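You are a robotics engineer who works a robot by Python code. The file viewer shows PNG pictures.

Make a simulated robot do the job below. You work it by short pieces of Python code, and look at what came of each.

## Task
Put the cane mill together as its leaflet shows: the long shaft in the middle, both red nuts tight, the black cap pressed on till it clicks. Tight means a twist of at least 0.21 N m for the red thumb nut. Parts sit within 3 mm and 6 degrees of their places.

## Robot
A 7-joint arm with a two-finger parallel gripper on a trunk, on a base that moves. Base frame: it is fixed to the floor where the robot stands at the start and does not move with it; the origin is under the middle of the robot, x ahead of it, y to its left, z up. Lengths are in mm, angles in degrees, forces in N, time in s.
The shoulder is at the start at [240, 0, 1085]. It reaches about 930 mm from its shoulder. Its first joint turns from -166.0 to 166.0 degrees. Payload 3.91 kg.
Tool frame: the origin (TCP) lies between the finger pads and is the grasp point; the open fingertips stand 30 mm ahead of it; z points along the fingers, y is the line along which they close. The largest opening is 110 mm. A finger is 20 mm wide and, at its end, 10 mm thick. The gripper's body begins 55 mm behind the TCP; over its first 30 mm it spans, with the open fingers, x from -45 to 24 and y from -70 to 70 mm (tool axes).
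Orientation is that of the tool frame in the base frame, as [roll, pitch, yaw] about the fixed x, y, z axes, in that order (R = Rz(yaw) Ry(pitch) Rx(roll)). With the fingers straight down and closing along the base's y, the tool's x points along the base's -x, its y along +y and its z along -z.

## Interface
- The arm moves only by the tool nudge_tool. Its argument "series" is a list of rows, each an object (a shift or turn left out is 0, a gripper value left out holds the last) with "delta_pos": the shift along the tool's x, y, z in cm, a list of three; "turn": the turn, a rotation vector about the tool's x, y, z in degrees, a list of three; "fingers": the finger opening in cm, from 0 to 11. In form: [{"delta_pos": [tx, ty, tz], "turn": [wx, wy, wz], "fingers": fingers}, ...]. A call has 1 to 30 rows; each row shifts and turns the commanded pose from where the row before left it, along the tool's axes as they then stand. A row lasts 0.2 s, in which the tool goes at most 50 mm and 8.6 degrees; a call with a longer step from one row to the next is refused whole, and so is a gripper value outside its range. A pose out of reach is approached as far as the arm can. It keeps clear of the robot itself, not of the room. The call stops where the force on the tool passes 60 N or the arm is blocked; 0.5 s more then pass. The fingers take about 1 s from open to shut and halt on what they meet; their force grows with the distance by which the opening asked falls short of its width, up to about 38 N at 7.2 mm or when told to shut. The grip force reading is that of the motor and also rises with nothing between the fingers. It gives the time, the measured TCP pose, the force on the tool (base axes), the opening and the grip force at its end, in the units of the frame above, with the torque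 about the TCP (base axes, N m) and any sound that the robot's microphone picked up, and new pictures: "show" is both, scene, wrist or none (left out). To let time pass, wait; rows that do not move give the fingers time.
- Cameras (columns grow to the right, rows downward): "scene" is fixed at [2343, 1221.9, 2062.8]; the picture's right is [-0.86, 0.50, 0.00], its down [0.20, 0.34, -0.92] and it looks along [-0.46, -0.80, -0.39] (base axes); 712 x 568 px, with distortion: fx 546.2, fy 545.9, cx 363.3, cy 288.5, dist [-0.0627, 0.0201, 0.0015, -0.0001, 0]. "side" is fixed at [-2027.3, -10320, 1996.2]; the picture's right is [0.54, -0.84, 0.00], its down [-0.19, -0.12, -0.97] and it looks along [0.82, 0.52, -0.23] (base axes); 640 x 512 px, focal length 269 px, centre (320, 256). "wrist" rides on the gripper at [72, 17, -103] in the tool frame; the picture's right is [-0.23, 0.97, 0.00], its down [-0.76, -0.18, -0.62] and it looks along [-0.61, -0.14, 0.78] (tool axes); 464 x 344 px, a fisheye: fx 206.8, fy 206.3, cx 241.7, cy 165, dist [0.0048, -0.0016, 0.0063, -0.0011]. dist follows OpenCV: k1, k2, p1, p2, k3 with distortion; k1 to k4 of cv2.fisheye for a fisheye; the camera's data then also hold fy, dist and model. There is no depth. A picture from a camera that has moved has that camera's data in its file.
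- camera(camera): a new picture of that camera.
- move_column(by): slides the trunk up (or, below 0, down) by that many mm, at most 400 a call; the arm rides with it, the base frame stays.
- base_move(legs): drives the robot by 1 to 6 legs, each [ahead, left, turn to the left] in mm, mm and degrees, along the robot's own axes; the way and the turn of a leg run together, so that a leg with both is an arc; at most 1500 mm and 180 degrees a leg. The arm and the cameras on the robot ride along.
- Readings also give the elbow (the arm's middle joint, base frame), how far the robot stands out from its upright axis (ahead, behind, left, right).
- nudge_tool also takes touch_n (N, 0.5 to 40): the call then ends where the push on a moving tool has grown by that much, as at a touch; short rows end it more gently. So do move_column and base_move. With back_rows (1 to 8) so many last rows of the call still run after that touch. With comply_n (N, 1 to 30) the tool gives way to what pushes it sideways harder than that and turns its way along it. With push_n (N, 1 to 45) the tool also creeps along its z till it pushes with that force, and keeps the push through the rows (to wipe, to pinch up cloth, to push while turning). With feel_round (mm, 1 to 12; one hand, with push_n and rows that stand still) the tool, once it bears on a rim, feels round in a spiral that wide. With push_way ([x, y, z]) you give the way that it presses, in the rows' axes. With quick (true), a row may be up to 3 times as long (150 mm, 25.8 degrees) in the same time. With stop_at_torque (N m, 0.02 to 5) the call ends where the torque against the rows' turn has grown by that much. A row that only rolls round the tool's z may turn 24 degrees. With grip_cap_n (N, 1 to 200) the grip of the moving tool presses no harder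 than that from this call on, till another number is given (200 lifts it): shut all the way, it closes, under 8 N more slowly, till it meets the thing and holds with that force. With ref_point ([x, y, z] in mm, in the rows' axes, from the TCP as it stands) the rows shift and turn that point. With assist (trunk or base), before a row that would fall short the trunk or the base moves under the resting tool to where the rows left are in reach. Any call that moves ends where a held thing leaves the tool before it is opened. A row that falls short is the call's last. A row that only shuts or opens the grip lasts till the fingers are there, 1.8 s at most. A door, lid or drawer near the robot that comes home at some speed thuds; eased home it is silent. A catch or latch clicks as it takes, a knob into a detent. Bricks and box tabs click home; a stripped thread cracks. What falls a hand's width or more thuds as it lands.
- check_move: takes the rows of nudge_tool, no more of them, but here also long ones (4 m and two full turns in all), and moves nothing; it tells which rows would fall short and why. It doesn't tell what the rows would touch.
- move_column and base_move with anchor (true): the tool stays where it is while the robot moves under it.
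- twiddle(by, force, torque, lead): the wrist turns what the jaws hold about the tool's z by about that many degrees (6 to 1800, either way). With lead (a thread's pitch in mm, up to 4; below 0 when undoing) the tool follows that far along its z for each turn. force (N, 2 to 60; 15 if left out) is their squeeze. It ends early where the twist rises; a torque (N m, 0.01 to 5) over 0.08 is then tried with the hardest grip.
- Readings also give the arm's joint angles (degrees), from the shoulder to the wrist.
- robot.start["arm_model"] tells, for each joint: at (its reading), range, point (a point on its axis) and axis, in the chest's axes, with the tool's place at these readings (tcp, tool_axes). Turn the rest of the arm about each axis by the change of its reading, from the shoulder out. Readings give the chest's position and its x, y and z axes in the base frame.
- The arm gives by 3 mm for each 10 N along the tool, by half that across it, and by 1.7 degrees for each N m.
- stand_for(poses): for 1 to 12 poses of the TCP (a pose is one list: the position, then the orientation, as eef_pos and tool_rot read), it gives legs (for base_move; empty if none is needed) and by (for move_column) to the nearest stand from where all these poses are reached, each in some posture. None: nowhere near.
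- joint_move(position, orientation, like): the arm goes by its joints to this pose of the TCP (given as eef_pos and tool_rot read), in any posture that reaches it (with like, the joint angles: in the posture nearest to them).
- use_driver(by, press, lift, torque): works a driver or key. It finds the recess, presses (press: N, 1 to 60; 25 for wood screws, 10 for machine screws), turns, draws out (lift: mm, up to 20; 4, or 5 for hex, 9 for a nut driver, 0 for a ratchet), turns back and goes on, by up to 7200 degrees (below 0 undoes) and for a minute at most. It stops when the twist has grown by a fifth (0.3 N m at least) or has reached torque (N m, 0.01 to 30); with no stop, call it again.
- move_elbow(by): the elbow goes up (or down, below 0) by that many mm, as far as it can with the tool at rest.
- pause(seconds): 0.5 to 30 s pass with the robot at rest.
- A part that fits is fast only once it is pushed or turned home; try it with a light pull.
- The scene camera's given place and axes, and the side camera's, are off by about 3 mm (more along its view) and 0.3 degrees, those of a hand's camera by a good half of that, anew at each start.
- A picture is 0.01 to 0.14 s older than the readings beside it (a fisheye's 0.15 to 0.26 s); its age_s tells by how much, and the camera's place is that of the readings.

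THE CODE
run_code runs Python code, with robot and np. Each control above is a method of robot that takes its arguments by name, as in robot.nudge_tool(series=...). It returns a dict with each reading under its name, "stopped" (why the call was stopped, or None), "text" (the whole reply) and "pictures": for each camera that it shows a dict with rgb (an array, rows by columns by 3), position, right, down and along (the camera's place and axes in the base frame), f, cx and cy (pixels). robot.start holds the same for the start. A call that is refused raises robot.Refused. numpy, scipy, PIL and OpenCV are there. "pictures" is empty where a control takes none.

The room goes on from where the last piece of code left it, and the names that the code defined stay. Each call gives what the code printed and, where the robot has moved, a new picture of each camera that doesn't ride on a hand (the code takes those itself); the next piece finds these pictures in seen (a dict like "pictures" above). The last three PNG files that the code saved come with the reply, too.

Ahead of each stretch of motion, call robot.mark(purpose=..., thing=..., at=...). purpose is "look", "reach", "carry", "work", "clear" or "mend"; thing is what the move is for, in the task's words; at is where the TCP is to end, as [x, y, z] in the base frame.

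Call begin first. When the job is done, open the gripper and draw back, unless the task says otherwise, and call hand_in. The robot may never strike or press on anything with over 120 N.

Request:
begin()

```text
The code runs in /workdir/runs/start0.
clock: 0.0
eef_pos: [551.4, 64.2, 1190.1]
tool_rot: [180.0, -0.1, 179.9]
wrist_force: [0.0, 0.4, 0.6]
ft_torque: [-0.01, 0.0, 0.0]
opening: 109.9
grip_force: 0.1
joint angles: [57.2, 115.9, -52.4, 115.4, -48.6, 108.0, -106.0]
elbow: [433.6, -249.6, 1260.3]
trunk travel left (down, up): [-600.0, 82.0]
robot x, y, heading: [-0.7, 3.1, 0.0]
stands out: [597.0, 340.0, 340.0, 340.0]
chest position: [139.2, -0.4, 1084.4]
chest axes: [[1.0, 0.0, 0.0], [0.0, 1.0, 0.0], [0.0, 0.0, 1.0]]
at 0 s; pictures: scene, side
```

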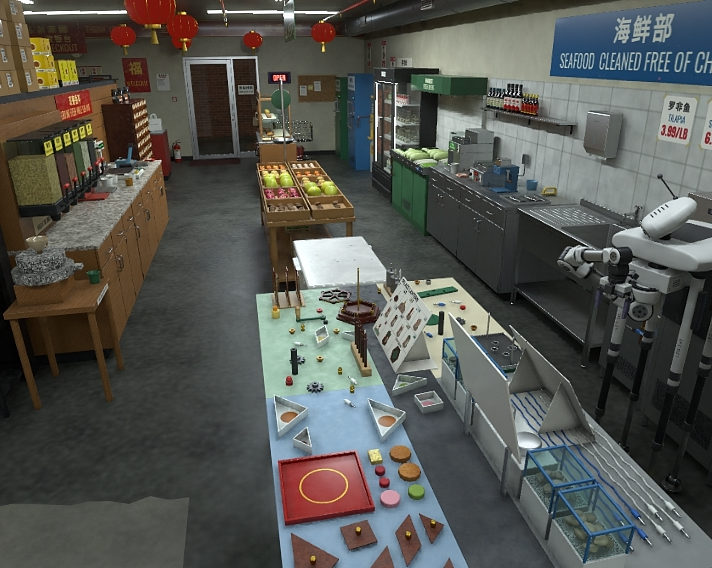

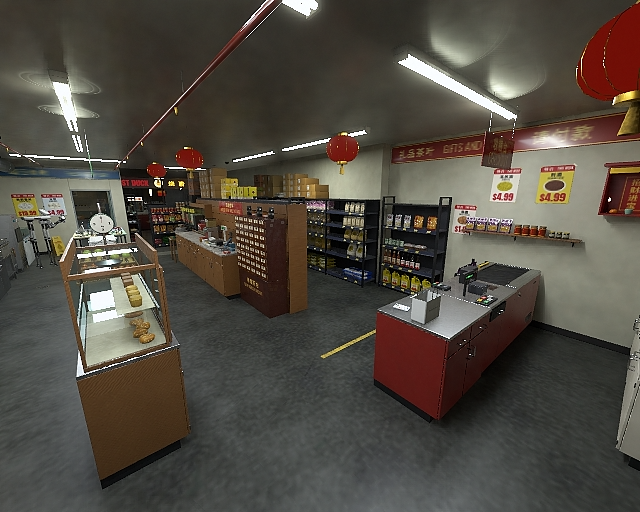

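```python
from PIL import Image
import cv2, os, json
print(os.getcwd())
print(robot.start.keys())
print({k:v for k,v in robot.start.items() if k not in('pictures','text')})
for k,p in robot.start['pictures'].items():
    print(k,{a:b for a,b in p.items() if a!='rgb'})
def crop(p,box,s,name):
    im=Image.fromarray(p['rgb'] if isinstance(p,dict) else p).crop(box)
    im=im.resize((int(im.width*s),int(im.height*s)),Image.LANCZOS); im.save(name); return im
sc=robot.start['pictures']['scene']
crop(sc,(240,230,540,450),4,'a.png')
w=robot.camera(camera='wrist')
print(w.keys()); print({a:b for a,b in w['pictures']['wrist'].items() if a!='rgb'})
crop(w['pictures']['wrist'],(0,0,464,344),2.5,'b.png')
```

```text
/workdir/runs/start0
dict_keys(['stopped', 'text', 'clock', 'eef_pos', 'tool_rot', 'wrist_force', 'ft_torque', 'opening', 'grip_force', 'joint angles', 'elbow', 'trunk travel left (down, up)', 'robot x, y, heading', 'stands out', 'chest position', 'chest axes', 'pictures', 'arm_model'])
{'stopped': None, 'clock': 0.0, 'eef_pos': [551.4, 64.2, 1190.1], 'tool_rot': [180.0, -0.1, 179.9], 'wrist_force': [0.0, 0.4, 0.6], 'ft_torque': [-0.01, 0.0, 0.0], 'opening': 109.9, 'grip_force': 0.1, 'joint angles': [57.2, 115.9, -52.4, 115.4, -48.6, 108.0, -106.0], 'elbow': [433.6, -249.6, 1260.3], 'trunk travel left (down, up)': [-600.0, 82.0], 'robot x, y, heading': [-0.7, 3.1, 0.0], 'stands out': [597.0, 340.0, 340.0, 340.0], 'chest position': [139.2, -0.4, 1084.4], 'chest axes': [[1.0, 0.0, 0.0], [0.0, 1.0, 0.0], [0.0, 0.0, 1.0]], 'arm_model': {'at': [57.21, 115.86, -52.36, 115.36, -48.56, 108.02, -106.01], 'range': [[-164.0, 164.0], [-66.0, 124.0], [-147.0, 147.0], [2.0, 147.0], [-164.0, 164.0], [-115.0, 115.0], [-172.0, 172.0]], 'point': [[100.0, 0.0, 100.0], [100.0, 0.0, 0.0], [152.6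, -81.7, 47.1], [293.8, -249.3, 176.4], [347.5, -158.3, 234.3], [411.7, 65.4, 310.2], [411.8, 65.5, 240.2]], 'axis': [[0.0, 0.0, -1.0], [-0.8406, -0.5416, 0.0], [0.4874, -0.7565, 0.4362], [-0.7005, -0.0405, 0.7125], [0.2624, 0.9139, 0.3099], [-0.9611, 0.2761, -0.0004], [0.0005, 0.0005, -1.0]], 'slides': [False, False, False, False, False, False, False], 'tcp': [411.8, 65.5, 105.2], 'tool_axes': [[-1.0, 0.0003, -0.0005], [0.0003, 1.0, 0.0005], [0.0005, 0.0005, -1.0]]}}
scene {'position': array([2343. , 1221.9, 2062.8]), 'right': array([-0.8645,  0.5026,  0.    ]), 'down': array([ 0.1961,  0.3373, -0.9208]), 'along': array([-0.4628, -0.796 , -0.3901]), 'f': 546.2, 'cx': 363.3, 'cy': 288.5, 'fy': 545.9, 'dist': array([-0.0627,  0.0201,  0.0015, -0.0001,  0.    ]), 'model': 'radial', 'age_s': 0.041}
wrist {'position': array([ 479.6,   82.2, 1294.7]), 'right': array([2.275e-01, 9.738e-01, 3.000e-04]), 'down': array([ 0.7609, -0.1779,  0.6239]), 'along': array([ 0.6076, -0.1417, -0.7814]), 'f': 206.8, 'cx': 241.7, 'cy': 165.0, 'fy': 206.3, 'dist': array([ 0.0048, -0.0016,  0.0063, -0.0011]), 'model': 'fisheye', 'age_s': 0.209}
side {'position': array([ -2027.3, -10320. ,   1996.2]), 'right': array([ 0.5373, -0.8434,  0.    ]), 'down': array([-0.1924, -0.1226, -0.9736]), 'along': array([ 0.8211,  0.5231, -0.2282]), 'f': 268.6, 'cx': 320.0, 'cy': 256.0, 'age_s': 0.014}
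dict_keys(['stopped', 'text', 'taken', 'pictures'])
{'position': array([ 479.6,   82.2, 1294.7]), 'right': array([2.275e-01, 9.738e-01, 3.000e-04]), 'down': array([ 0.7609, -0.1779,  0.6239]), 'along': array([ 0.6076, -0.1417, -0.7814]), 'f': 206.8, 'cx': 241.7, 'cy': 165.0, 'fy': 206.3, 'dist': array([ 0.0048, -0.0016,  0.0063, -0.0011]), 'model': 'fisheye', 'age_s': 0.209}
at 0 s; pictures: a.png, b.png
```

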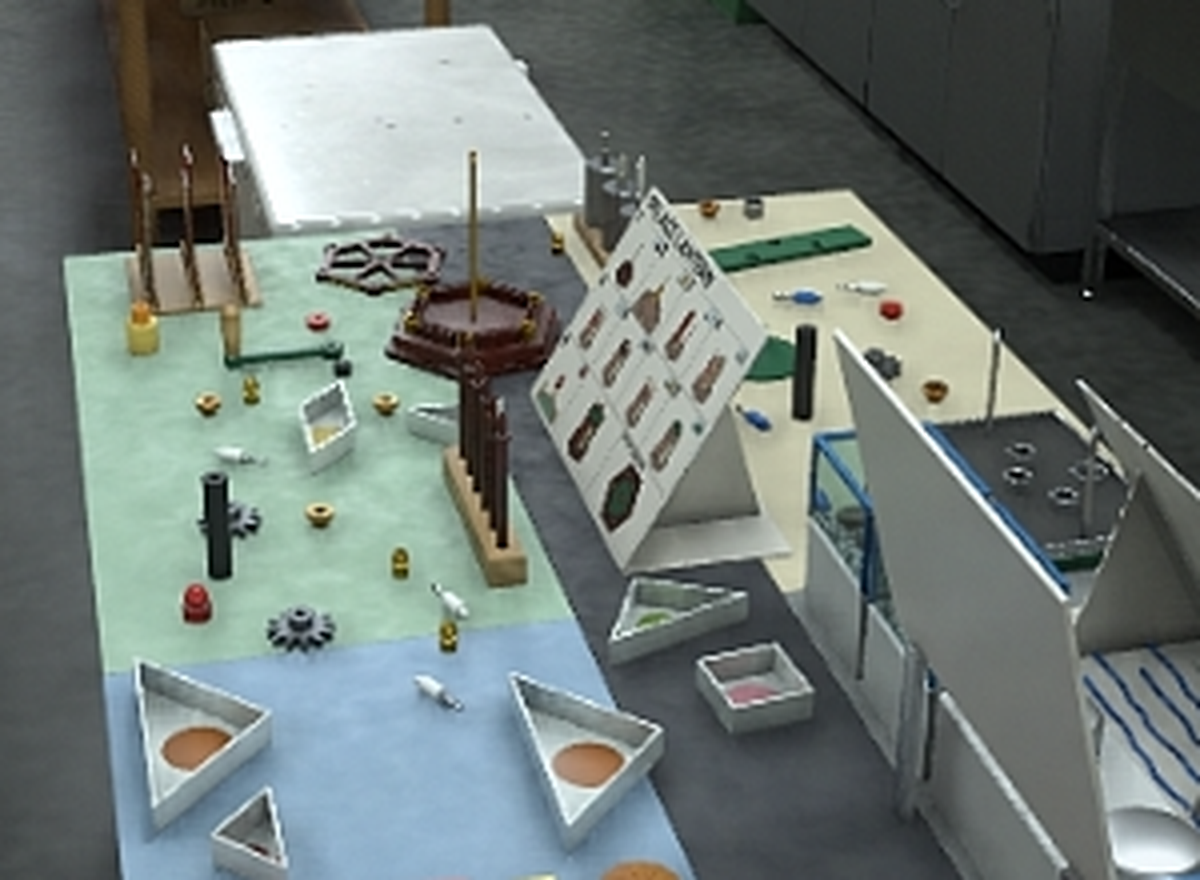

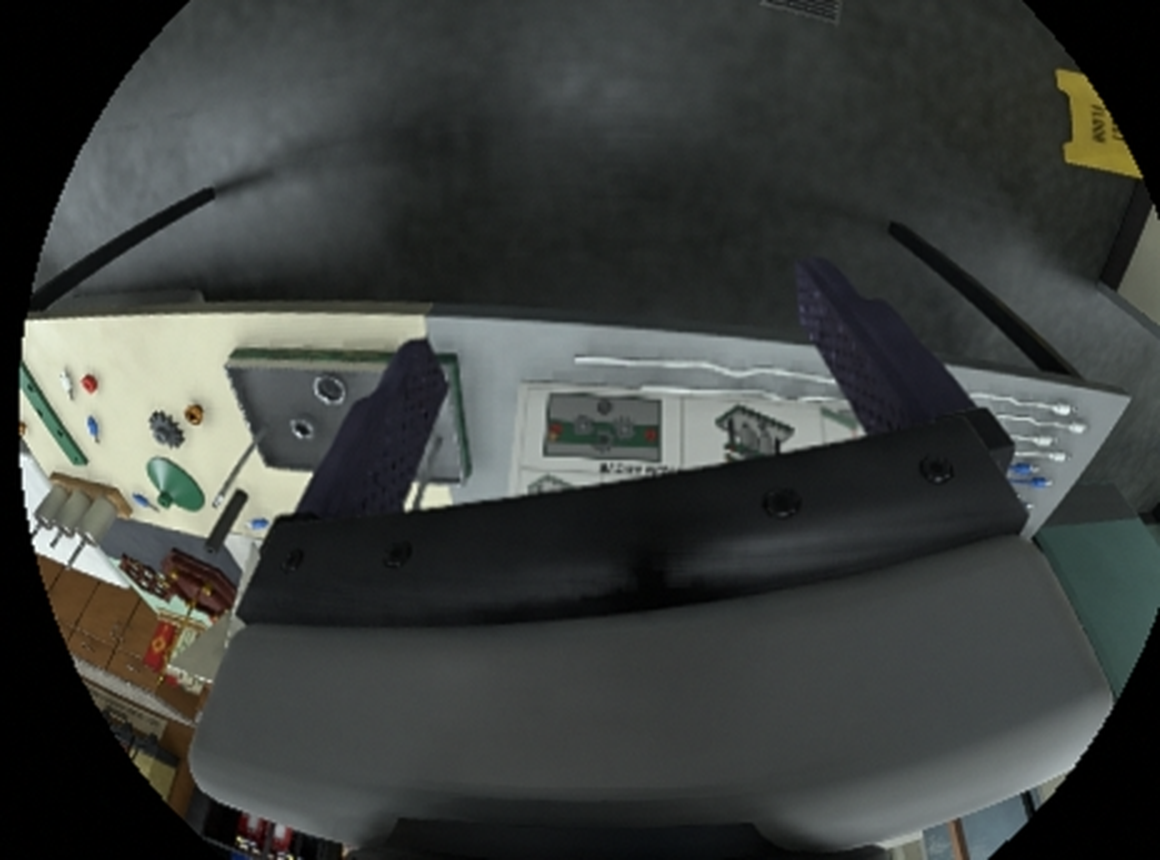

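```python
from scipy.spatial.transform import Rotation as Rot
from scipy.optimize import least_squares
from PIL import ImageDraw
np.set_printoptions(precision=1,suppress=True,linewidth=160)
def Rc(p): return np.array([p['right'],p['down'],p['along']],float)
def proj(p,P):
    P=np.atleast_2d(np.array(P,float)); c=(P-p['position'])@Rc(p).T
    fx=p['f']; fy=p.get('fy',fx); d=p.get('dist',None)
    if p.get('model')=='fisheye':
        r=np.hypot(c[:,0],c[:,1]); th=np.arctan2(r,c[:,2])
        td=th*(1+d[0]*th**2+d[1]*th**4+d[2]*th**6+d[3]*th**8)
        x=c[:,0]/np.maximum(r,1e-9)*td; y=c[:,1]/np.maximum(r,1e-9)*td
    else:
        x=c[:,0]/c[:,2]; y=c[:,1]/c[:,2]
        if d is not None:
            r2=x*x+y*y; k=1+d[0]*r2+d[1]*r2**2+d[4]*r2**3
            x,y=x*k+2*d[2]*x*y+d[3]*(r2+2*x*x), y*k+d[2]*(r2+2*y*y)+2*d[3]*x*y
    return np.stack([fx*x+p['cx'],fy*y+p['cy']],1)
def ray(p,uv):
    fx=p['f']; fy=p.get('fy',fx); d=p.get('dist',None)
    x=(uv[0]-p['cx'])/fx; y=(uv[1]-p['cy'])/fy
    if p.get('model')=='fisheye':
        td=np.hypot(x,y); th=td
        for i in range(20): th=td/(1+d[0]*th**2+d[1]*th**4+d[2]*th**6+d[3]*th**8)
        v=np.array([x/max(td,1e-9)*np.sin(th),y/max(td,1e-9)*np.sin(th),np.cos(th)])
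    else:
        x0,y0=x,y
        if d is not None:
            for i in range(20):
                r2=x*x+y*y; k=1+d[0]*r2+d[1]*r2**2+d[4]*r2**3
                x=(x0-2*d[2]*x*y-d[3]*(r2+2*x*x))/k; y=(y0-d[2]*(r2+2*y*y)-2*d[3]*x*y)/k
        v=np.array([x,y,1.]); v/=np.linalg.norm(v)
    return Rc(p).T@v
def onz(p,uv,z):
    r=ray(p,uv); return p['position']+r*(z-p['position'][2])/r[2]
def tri(obs):
    A=np.zeros((3,3)); b=np.zeros(3)
    for p,uv in obs:
        r=ray(p,uv); M=np.eye(3)-np.outer(r,r); A+=M; b+=M@p['position']
    X=np.linalg.solve(A,b)
    return X,[np.round(proj(p,X)[0]-np.array(uv),1) for p,uv in obs]
def zoom(p,box,s,name,step=10,pts=None,gamma=1.0):
    a=p['rgb']
    if gamma!=1: a=(255*(a/255.)**gamma).astype(np.uint8)
    im=Image.fromarray(a).crop(box); im=im.resize((int(im.width*s),int(im.height*s)),Image.BICUBIC)
    d=ImageDraw.Draw(im)
    for u in range((box[0]//step+1)*step,box[2],step):
        X=(u-box[0]+.5)*s; d.line([X,0,X,7],fill=(255,255,0)); d.text((X+2,8),str(u),fill=(255,255,0))
    for v in range((box[1]//step+1)*step,box[3],step):
        Y=(v-box[1]+.5)*s; d.line([0,Y,7,Y],fill=(255,255,0)); d.text((9,Y-5),str(v),fill=(255,255,0))
    if pts is not None:
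        for u,v in proj(p,pts):
            X=(u-box[0]+.5)*s; Y=(v-box[1]+.5)*s; d.ellipse([X-2,Y-2,X+2,Y+2],fill=(255,0,255))
    im.save(name); return im
def stack(cam,n=8):
    ps=[robot.camera(camera=cam)['pictures'][cam] for i in range(n)]
    p=dict(ps[-1]); p['rgb']=np.clip(np.mean([q['rgb'].astype(float) for q in ps],0)+.5,0,255).astype(np.uint8); return p
S0=stack('scene'); W0=stack('wrist')
zoom(S0,(370,250,550,400),7,'a.png')
zoom(W0,(0,110,200,250),6,'b.png')
im=crop(W0,(195,140,355,205),8,'c.png'); im.rotate(180).save('c.png')
```

```text
at 0 s; pictures: a.png, b.png, c.png
```

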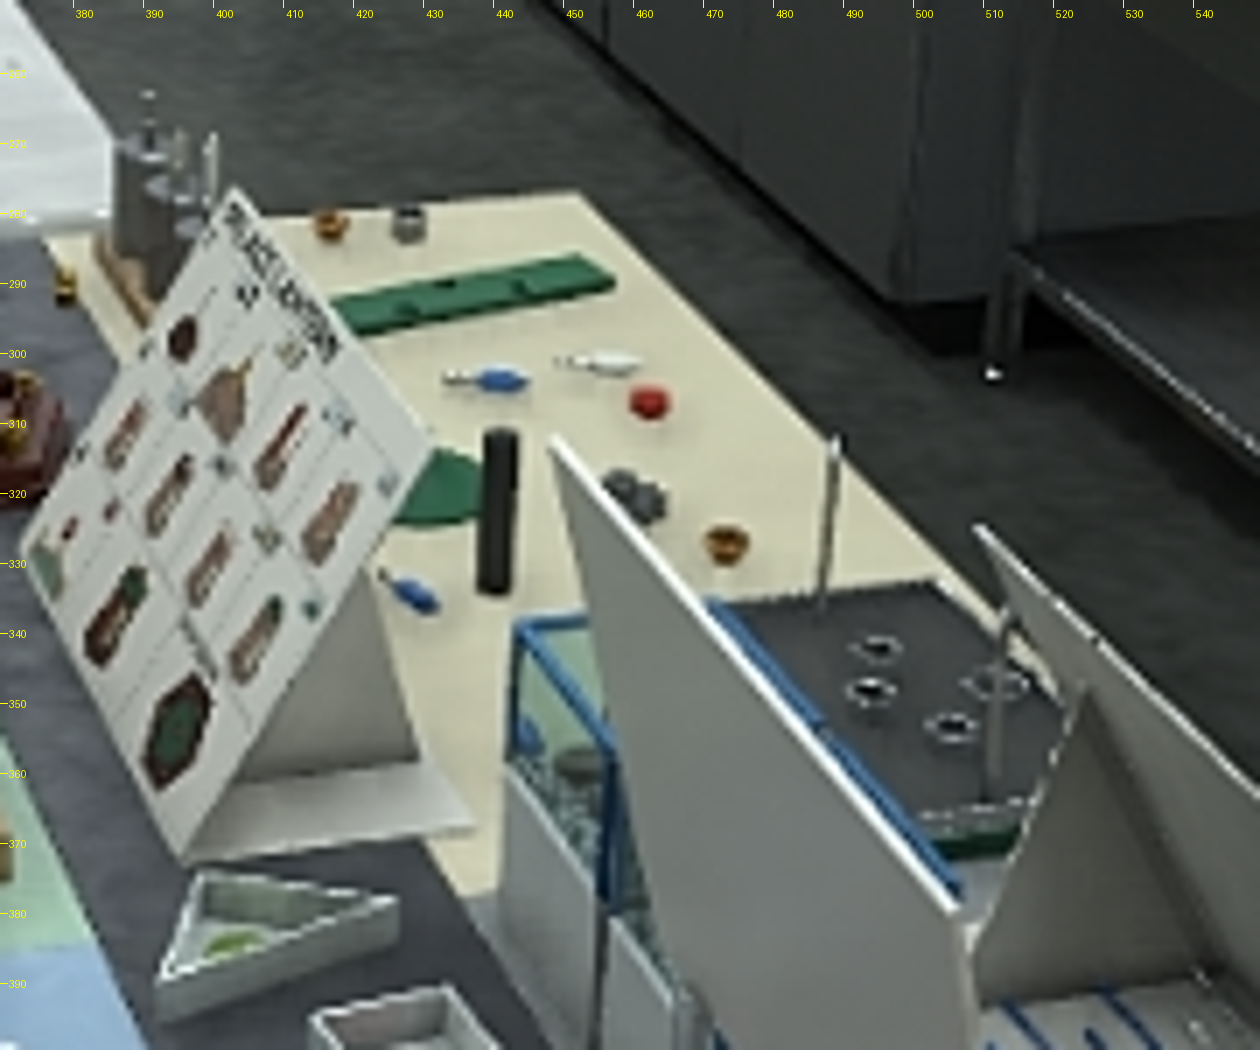

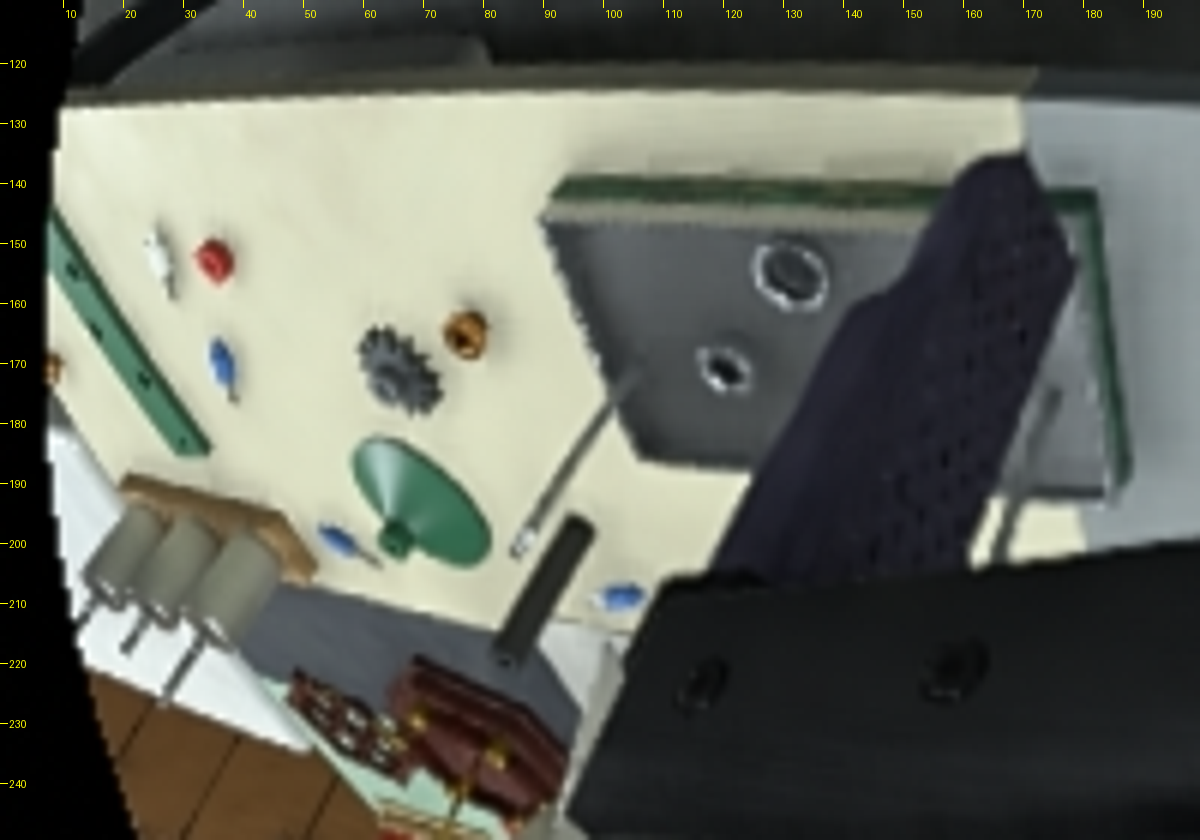

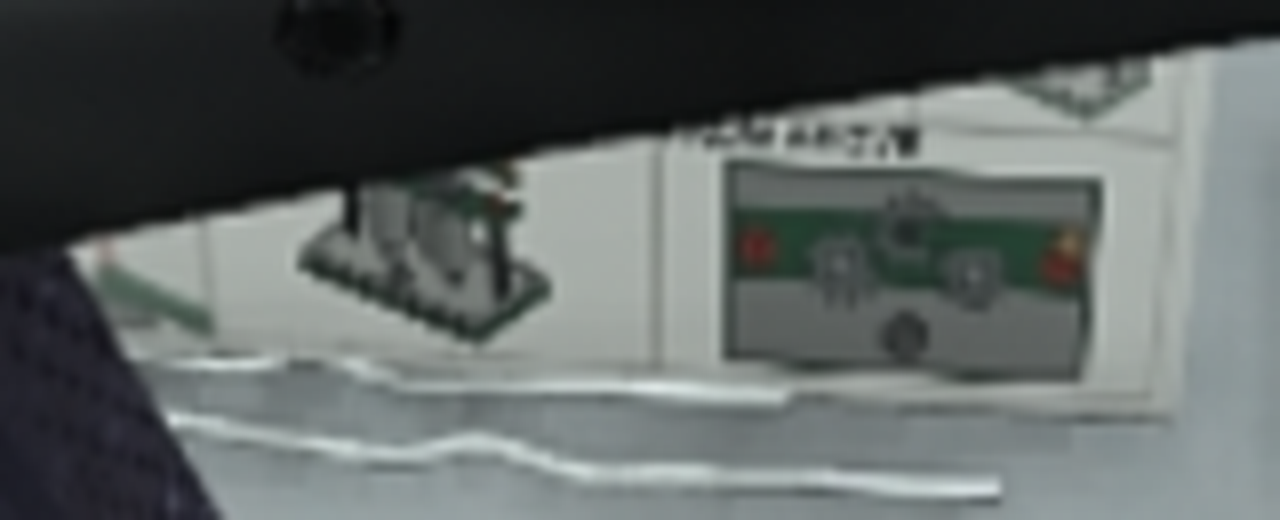

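```python
pairs={'nut':((461.7,306.6),(34.7,152.3)),'bush':((472.8,327),(76.6,164.8)),'gear':((459.5,320.5),(65.5,170.5)),
'spacer_top':((440.5,311),(83.5,219)),'spacer_bot':((439.5,333.5),(95.5,196.5)),'rodtop':((488.5,312),(85.5,201.5)),'rodbot':((486.5,336),(105,171)),
'hole_r':((494.5,341.8),(119.8,170.5)),'drain':((511,346.8),(130.7,155)),'blue':((440.5,303.5),(36,169.5)),'longtop':((399.5,268.3),(26.5,226))}
for k,(a,b) in pairs.items(): print(k,*tri([(S0,a),(W0,b)]))
zoom(S0,(250,255,400,420),7,'a.png')
zoom(S0,(400,290,712,568),4,'b.png',step=20)
```

```text
nut [ 578.3 -777.8  849.7] [array([0.1, 0.2]), array([-0.2,  0.2])]
bush [ 690.9 -558.   854.5] [array([0.1, 0.2]), array([-0.2,  0.2])]
gear [ 699.2 -648.8  852.8] [array([0.1, 0.2]), array([-0.2,  0.2])]
spacer_top [ 858.3 -606.1  958.9] [array([0.1, 0.6]), array([-0.5,  0.5])]
spacer_bot [ 856.4 -606.5  841.6] [array([0., 0.]), array([-0.,  0.])]
rodtop [ 733.6 -418.7 1003.7] [array([ 0., -0.]), array([-0.,  0.])]
rodbot [ 731.4 -416.4  878.7] [array([0.3, 0.6]), array([-0.7,  0.6])]
hole_r [ 740.6 -353.3  881.1] [array([0.3, 0.4]), array([-0.6,  0.5])]
drain [ 702.6 -286.4  876.4] [array([0.4, 0.5]), array([-0.7,  0.7])]
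blue [ 648.9 -868.9  848.6] [array([0., 0.]), array([-0.1,  0.1])]
longtop [  814.2 -1025.1  1028.7] [array([0. , 0.4]), array([-0.3,  0.3])]
at 0 s; pictures: a.png, b.png
```

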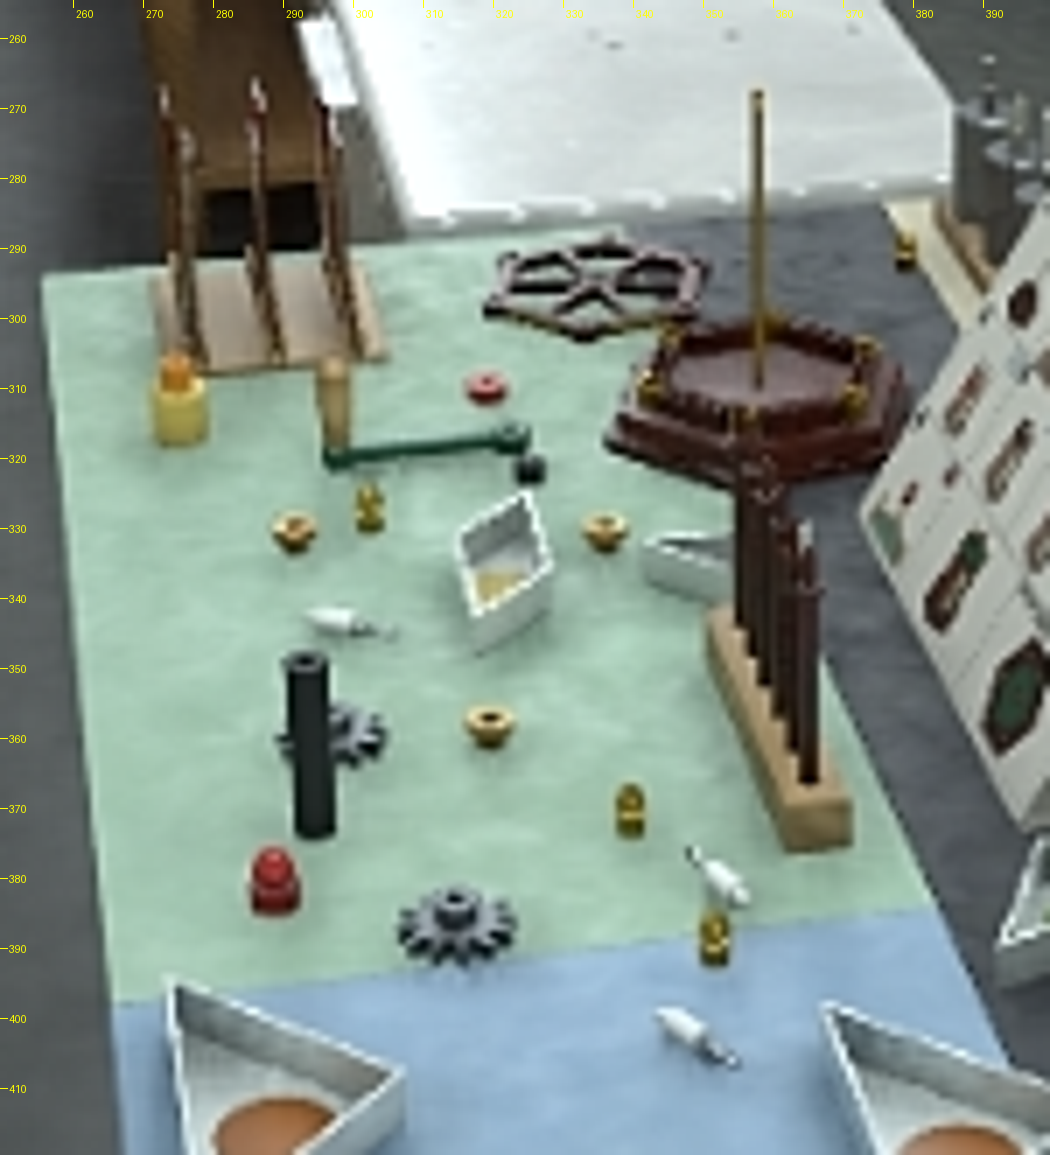

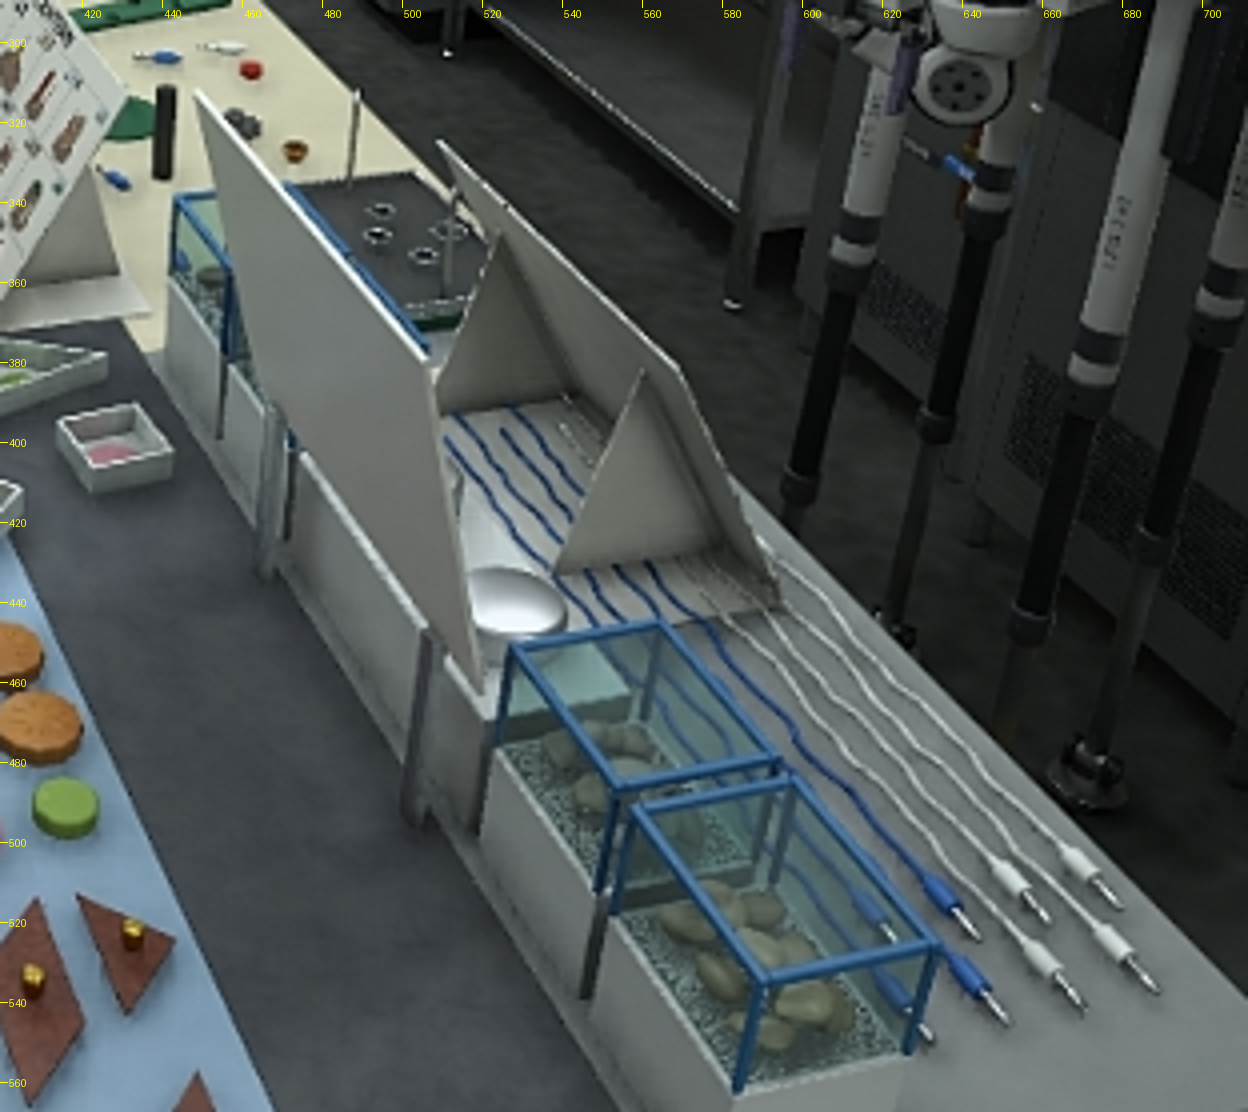

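```python
def ortho(p,xr,yr,z,res,name=None,grid=100,gamma=1.0):
    # picture: up = +x, right = -y
    xs=np.arange(xr[1],xr[0],-res); ys=np.arange(yr[1],yr[0],-res)
    X,Y=np.meshgrid(xs,ys,indexing='ij'); P=np.stack([X.ravel(),Y.ravel(),np.full(X.size,z)],1)
    uv=proj(p,P).astype(np.float32)
    a=cv2.remap(p['rgb'],uv[:,0].reshape(X.shape),uv[:,1].reshape(X.shape),cv2.INTER_CUBIC)
    if gamma!=1: a=(255*(a/255.)**gamma).astype(np.uint8)
    im=Image.fromarray(a); d=ImageDraw.Draw(im)
    if grid:
        for x in np.arange(np.ceil(xr[0]/grid)*grid,xr[1],grid):
            r=(xr[1]-x)/res; d.line([0,r,10,r],fill=(255,0,255)); d.text((12,r-5),'%d'%x,fill=(255,0,255))
            for y in np.arange(np.ceil(yr[0]/grid)*grid,yr[1],grid):
                c=(yr[1]-y)/res; d.line([c-2,r,c+2,r],fill=(255,0,255)); d.line([c,r-2,c,r+2],fill=(255,0,255))
        for y in np.arange(np.ceil(yr[0]/grid)*grid,yr[1],grid):
            c=(yr[1]-y)/res; d.line([c,0,c,10],fill=(255,0,255)); d.text((c+2,10),'%d'%y,fill=(255,0,255))
    if name: im.save(name)
    return im
ortho(S0,(300,2200),(-1800,900),841,2,'a.png')
ortho(S0,(-1200,4000),(-5000,1000),0,4.5,'b.png',grid=500)
ortho(W0,(300,1300),(-1300,800),841,1.5,'c.png')
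```

```text
at 0 s; pictures: a.png, b.png, c.png
```

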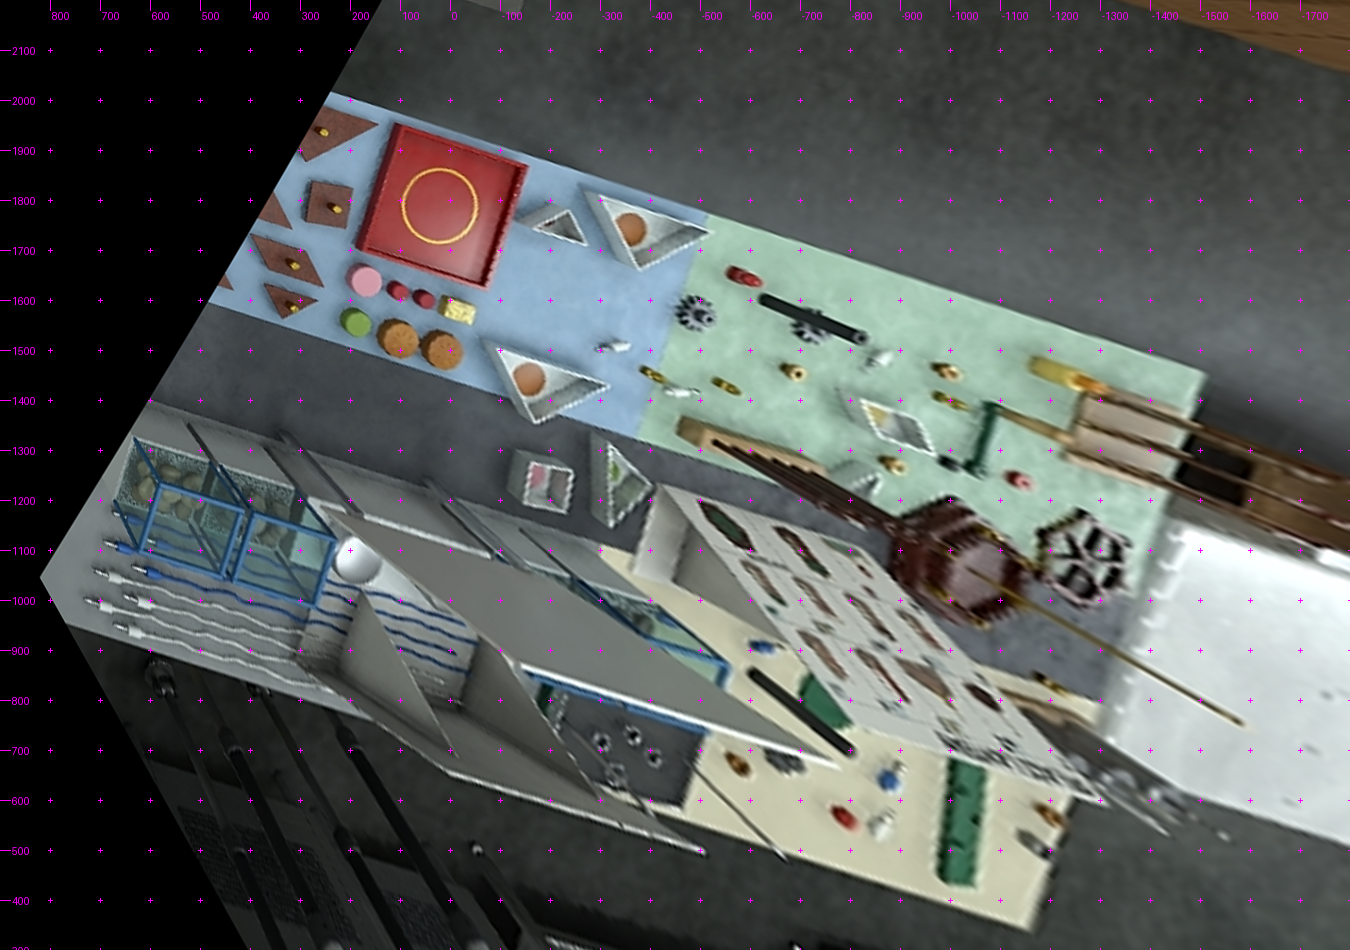

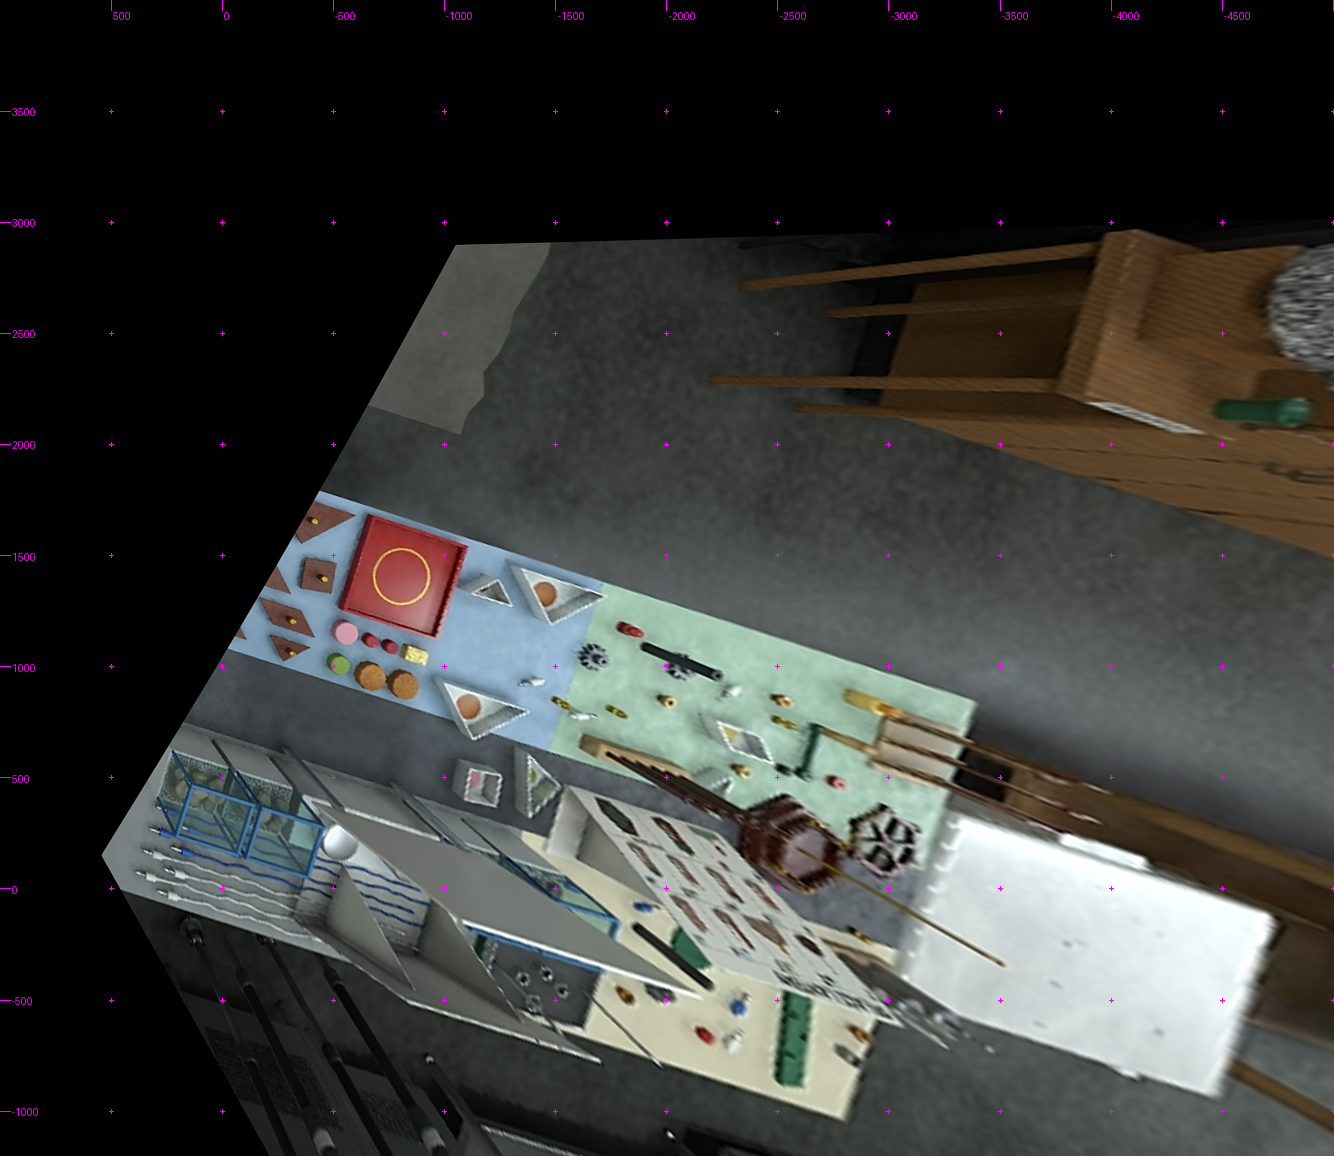

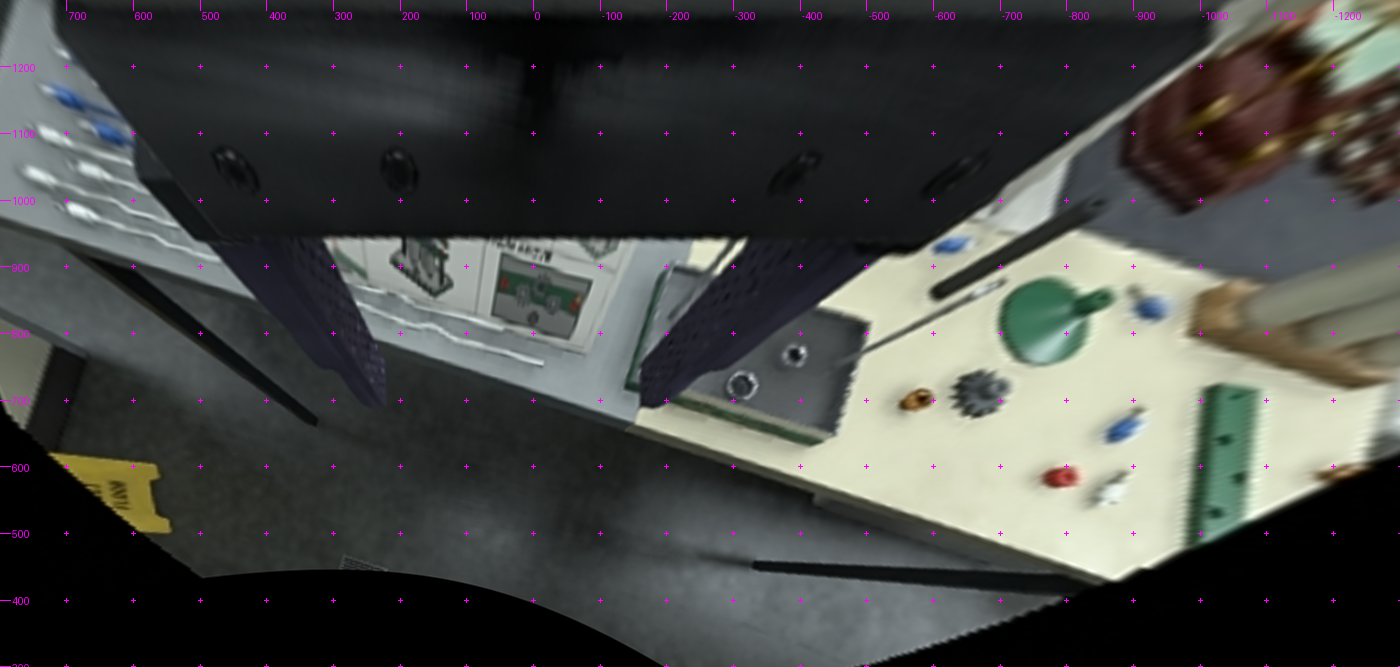

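```python
b1=onz(S0,(540.8,388.8),843); b2=onz(S0,(594.5,439),843); print(b1,b2,np.linalg.norm(b2-b1))
e=(b2-b1)/np.linalg.norm(b2-b1)
def onplane(p,uv,P0,n):
    r=ray(p,uv); return p['position']+r*((P0-p['position'])@n)/(r@n)
t1=onplane(S0,(508.8,325.2),b1,e); t2=onplane(S0,(569.5,381.2),b2,e); print(t1,t2)
print(onz(W0,(208,152.5),843))
for uv in [(452,276.8),(256,293.5),(264.5,398),(277,568),(712,540),(469,568)]: print(uv,onz(S0,uv,841))
for uv in [(171,124.5),(452,159),(20,126.5),(412,216),(85,78),(356,91)]: print(uv,onz(W0,uv,841),onz(W0,uv,0))
zoom(W0,(300,0,464,344),4,'a.png',step=20,gamma=0.6)
SD=stack('side')
zoom(SD,(0,170,220,310),6,'b.png',gamma=0.7)
zoom(S0,(500,150,712,520),3.5,'c.png',step=20,gamma=0.6)
```

```text
[798.3 -16.4 843. ] [874.4 306.1 843. ] 331.39656226257847
[ 977.8  -58.8 1156.2] [1022.9  271.1 1109.9]
[768.1 -78.2 843. ]
(452, 276.8) [  338.  -1158.7   841. ]
(256, 293.5) [ 1451.4 -1512.6   841. ]
(264.5, 398) [1777.4 -517.9  841. ]
(277, 568) [2030.3  235.   841. ]
(712, 540) [955.1 771.9 841. ]
(469, 568) [1596.4  488.   841. ]
(171, 124.5) [ 663.  -144.9  841. ] [1002.9 -566.     0. ]
(452, 159) [1003.3  873.5  841. ] [1973.9 2340.3    0. ]
(20, 126.5) [ 456.6 -780.3  841. ] [  413.8 -2379.1     0. ]
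(412, 216) [1356.5  771.9  841. ] [2982.  2050.4    0. ]
(85, 78) [ 456.8 -331.   841. ] [  414.6 -1097.      0. ]
(356, 91) [668.8 327.3 841. ] [1019.5  781.6    0. ]
at 0 s; pictures: a.png, b.png, c.png
```

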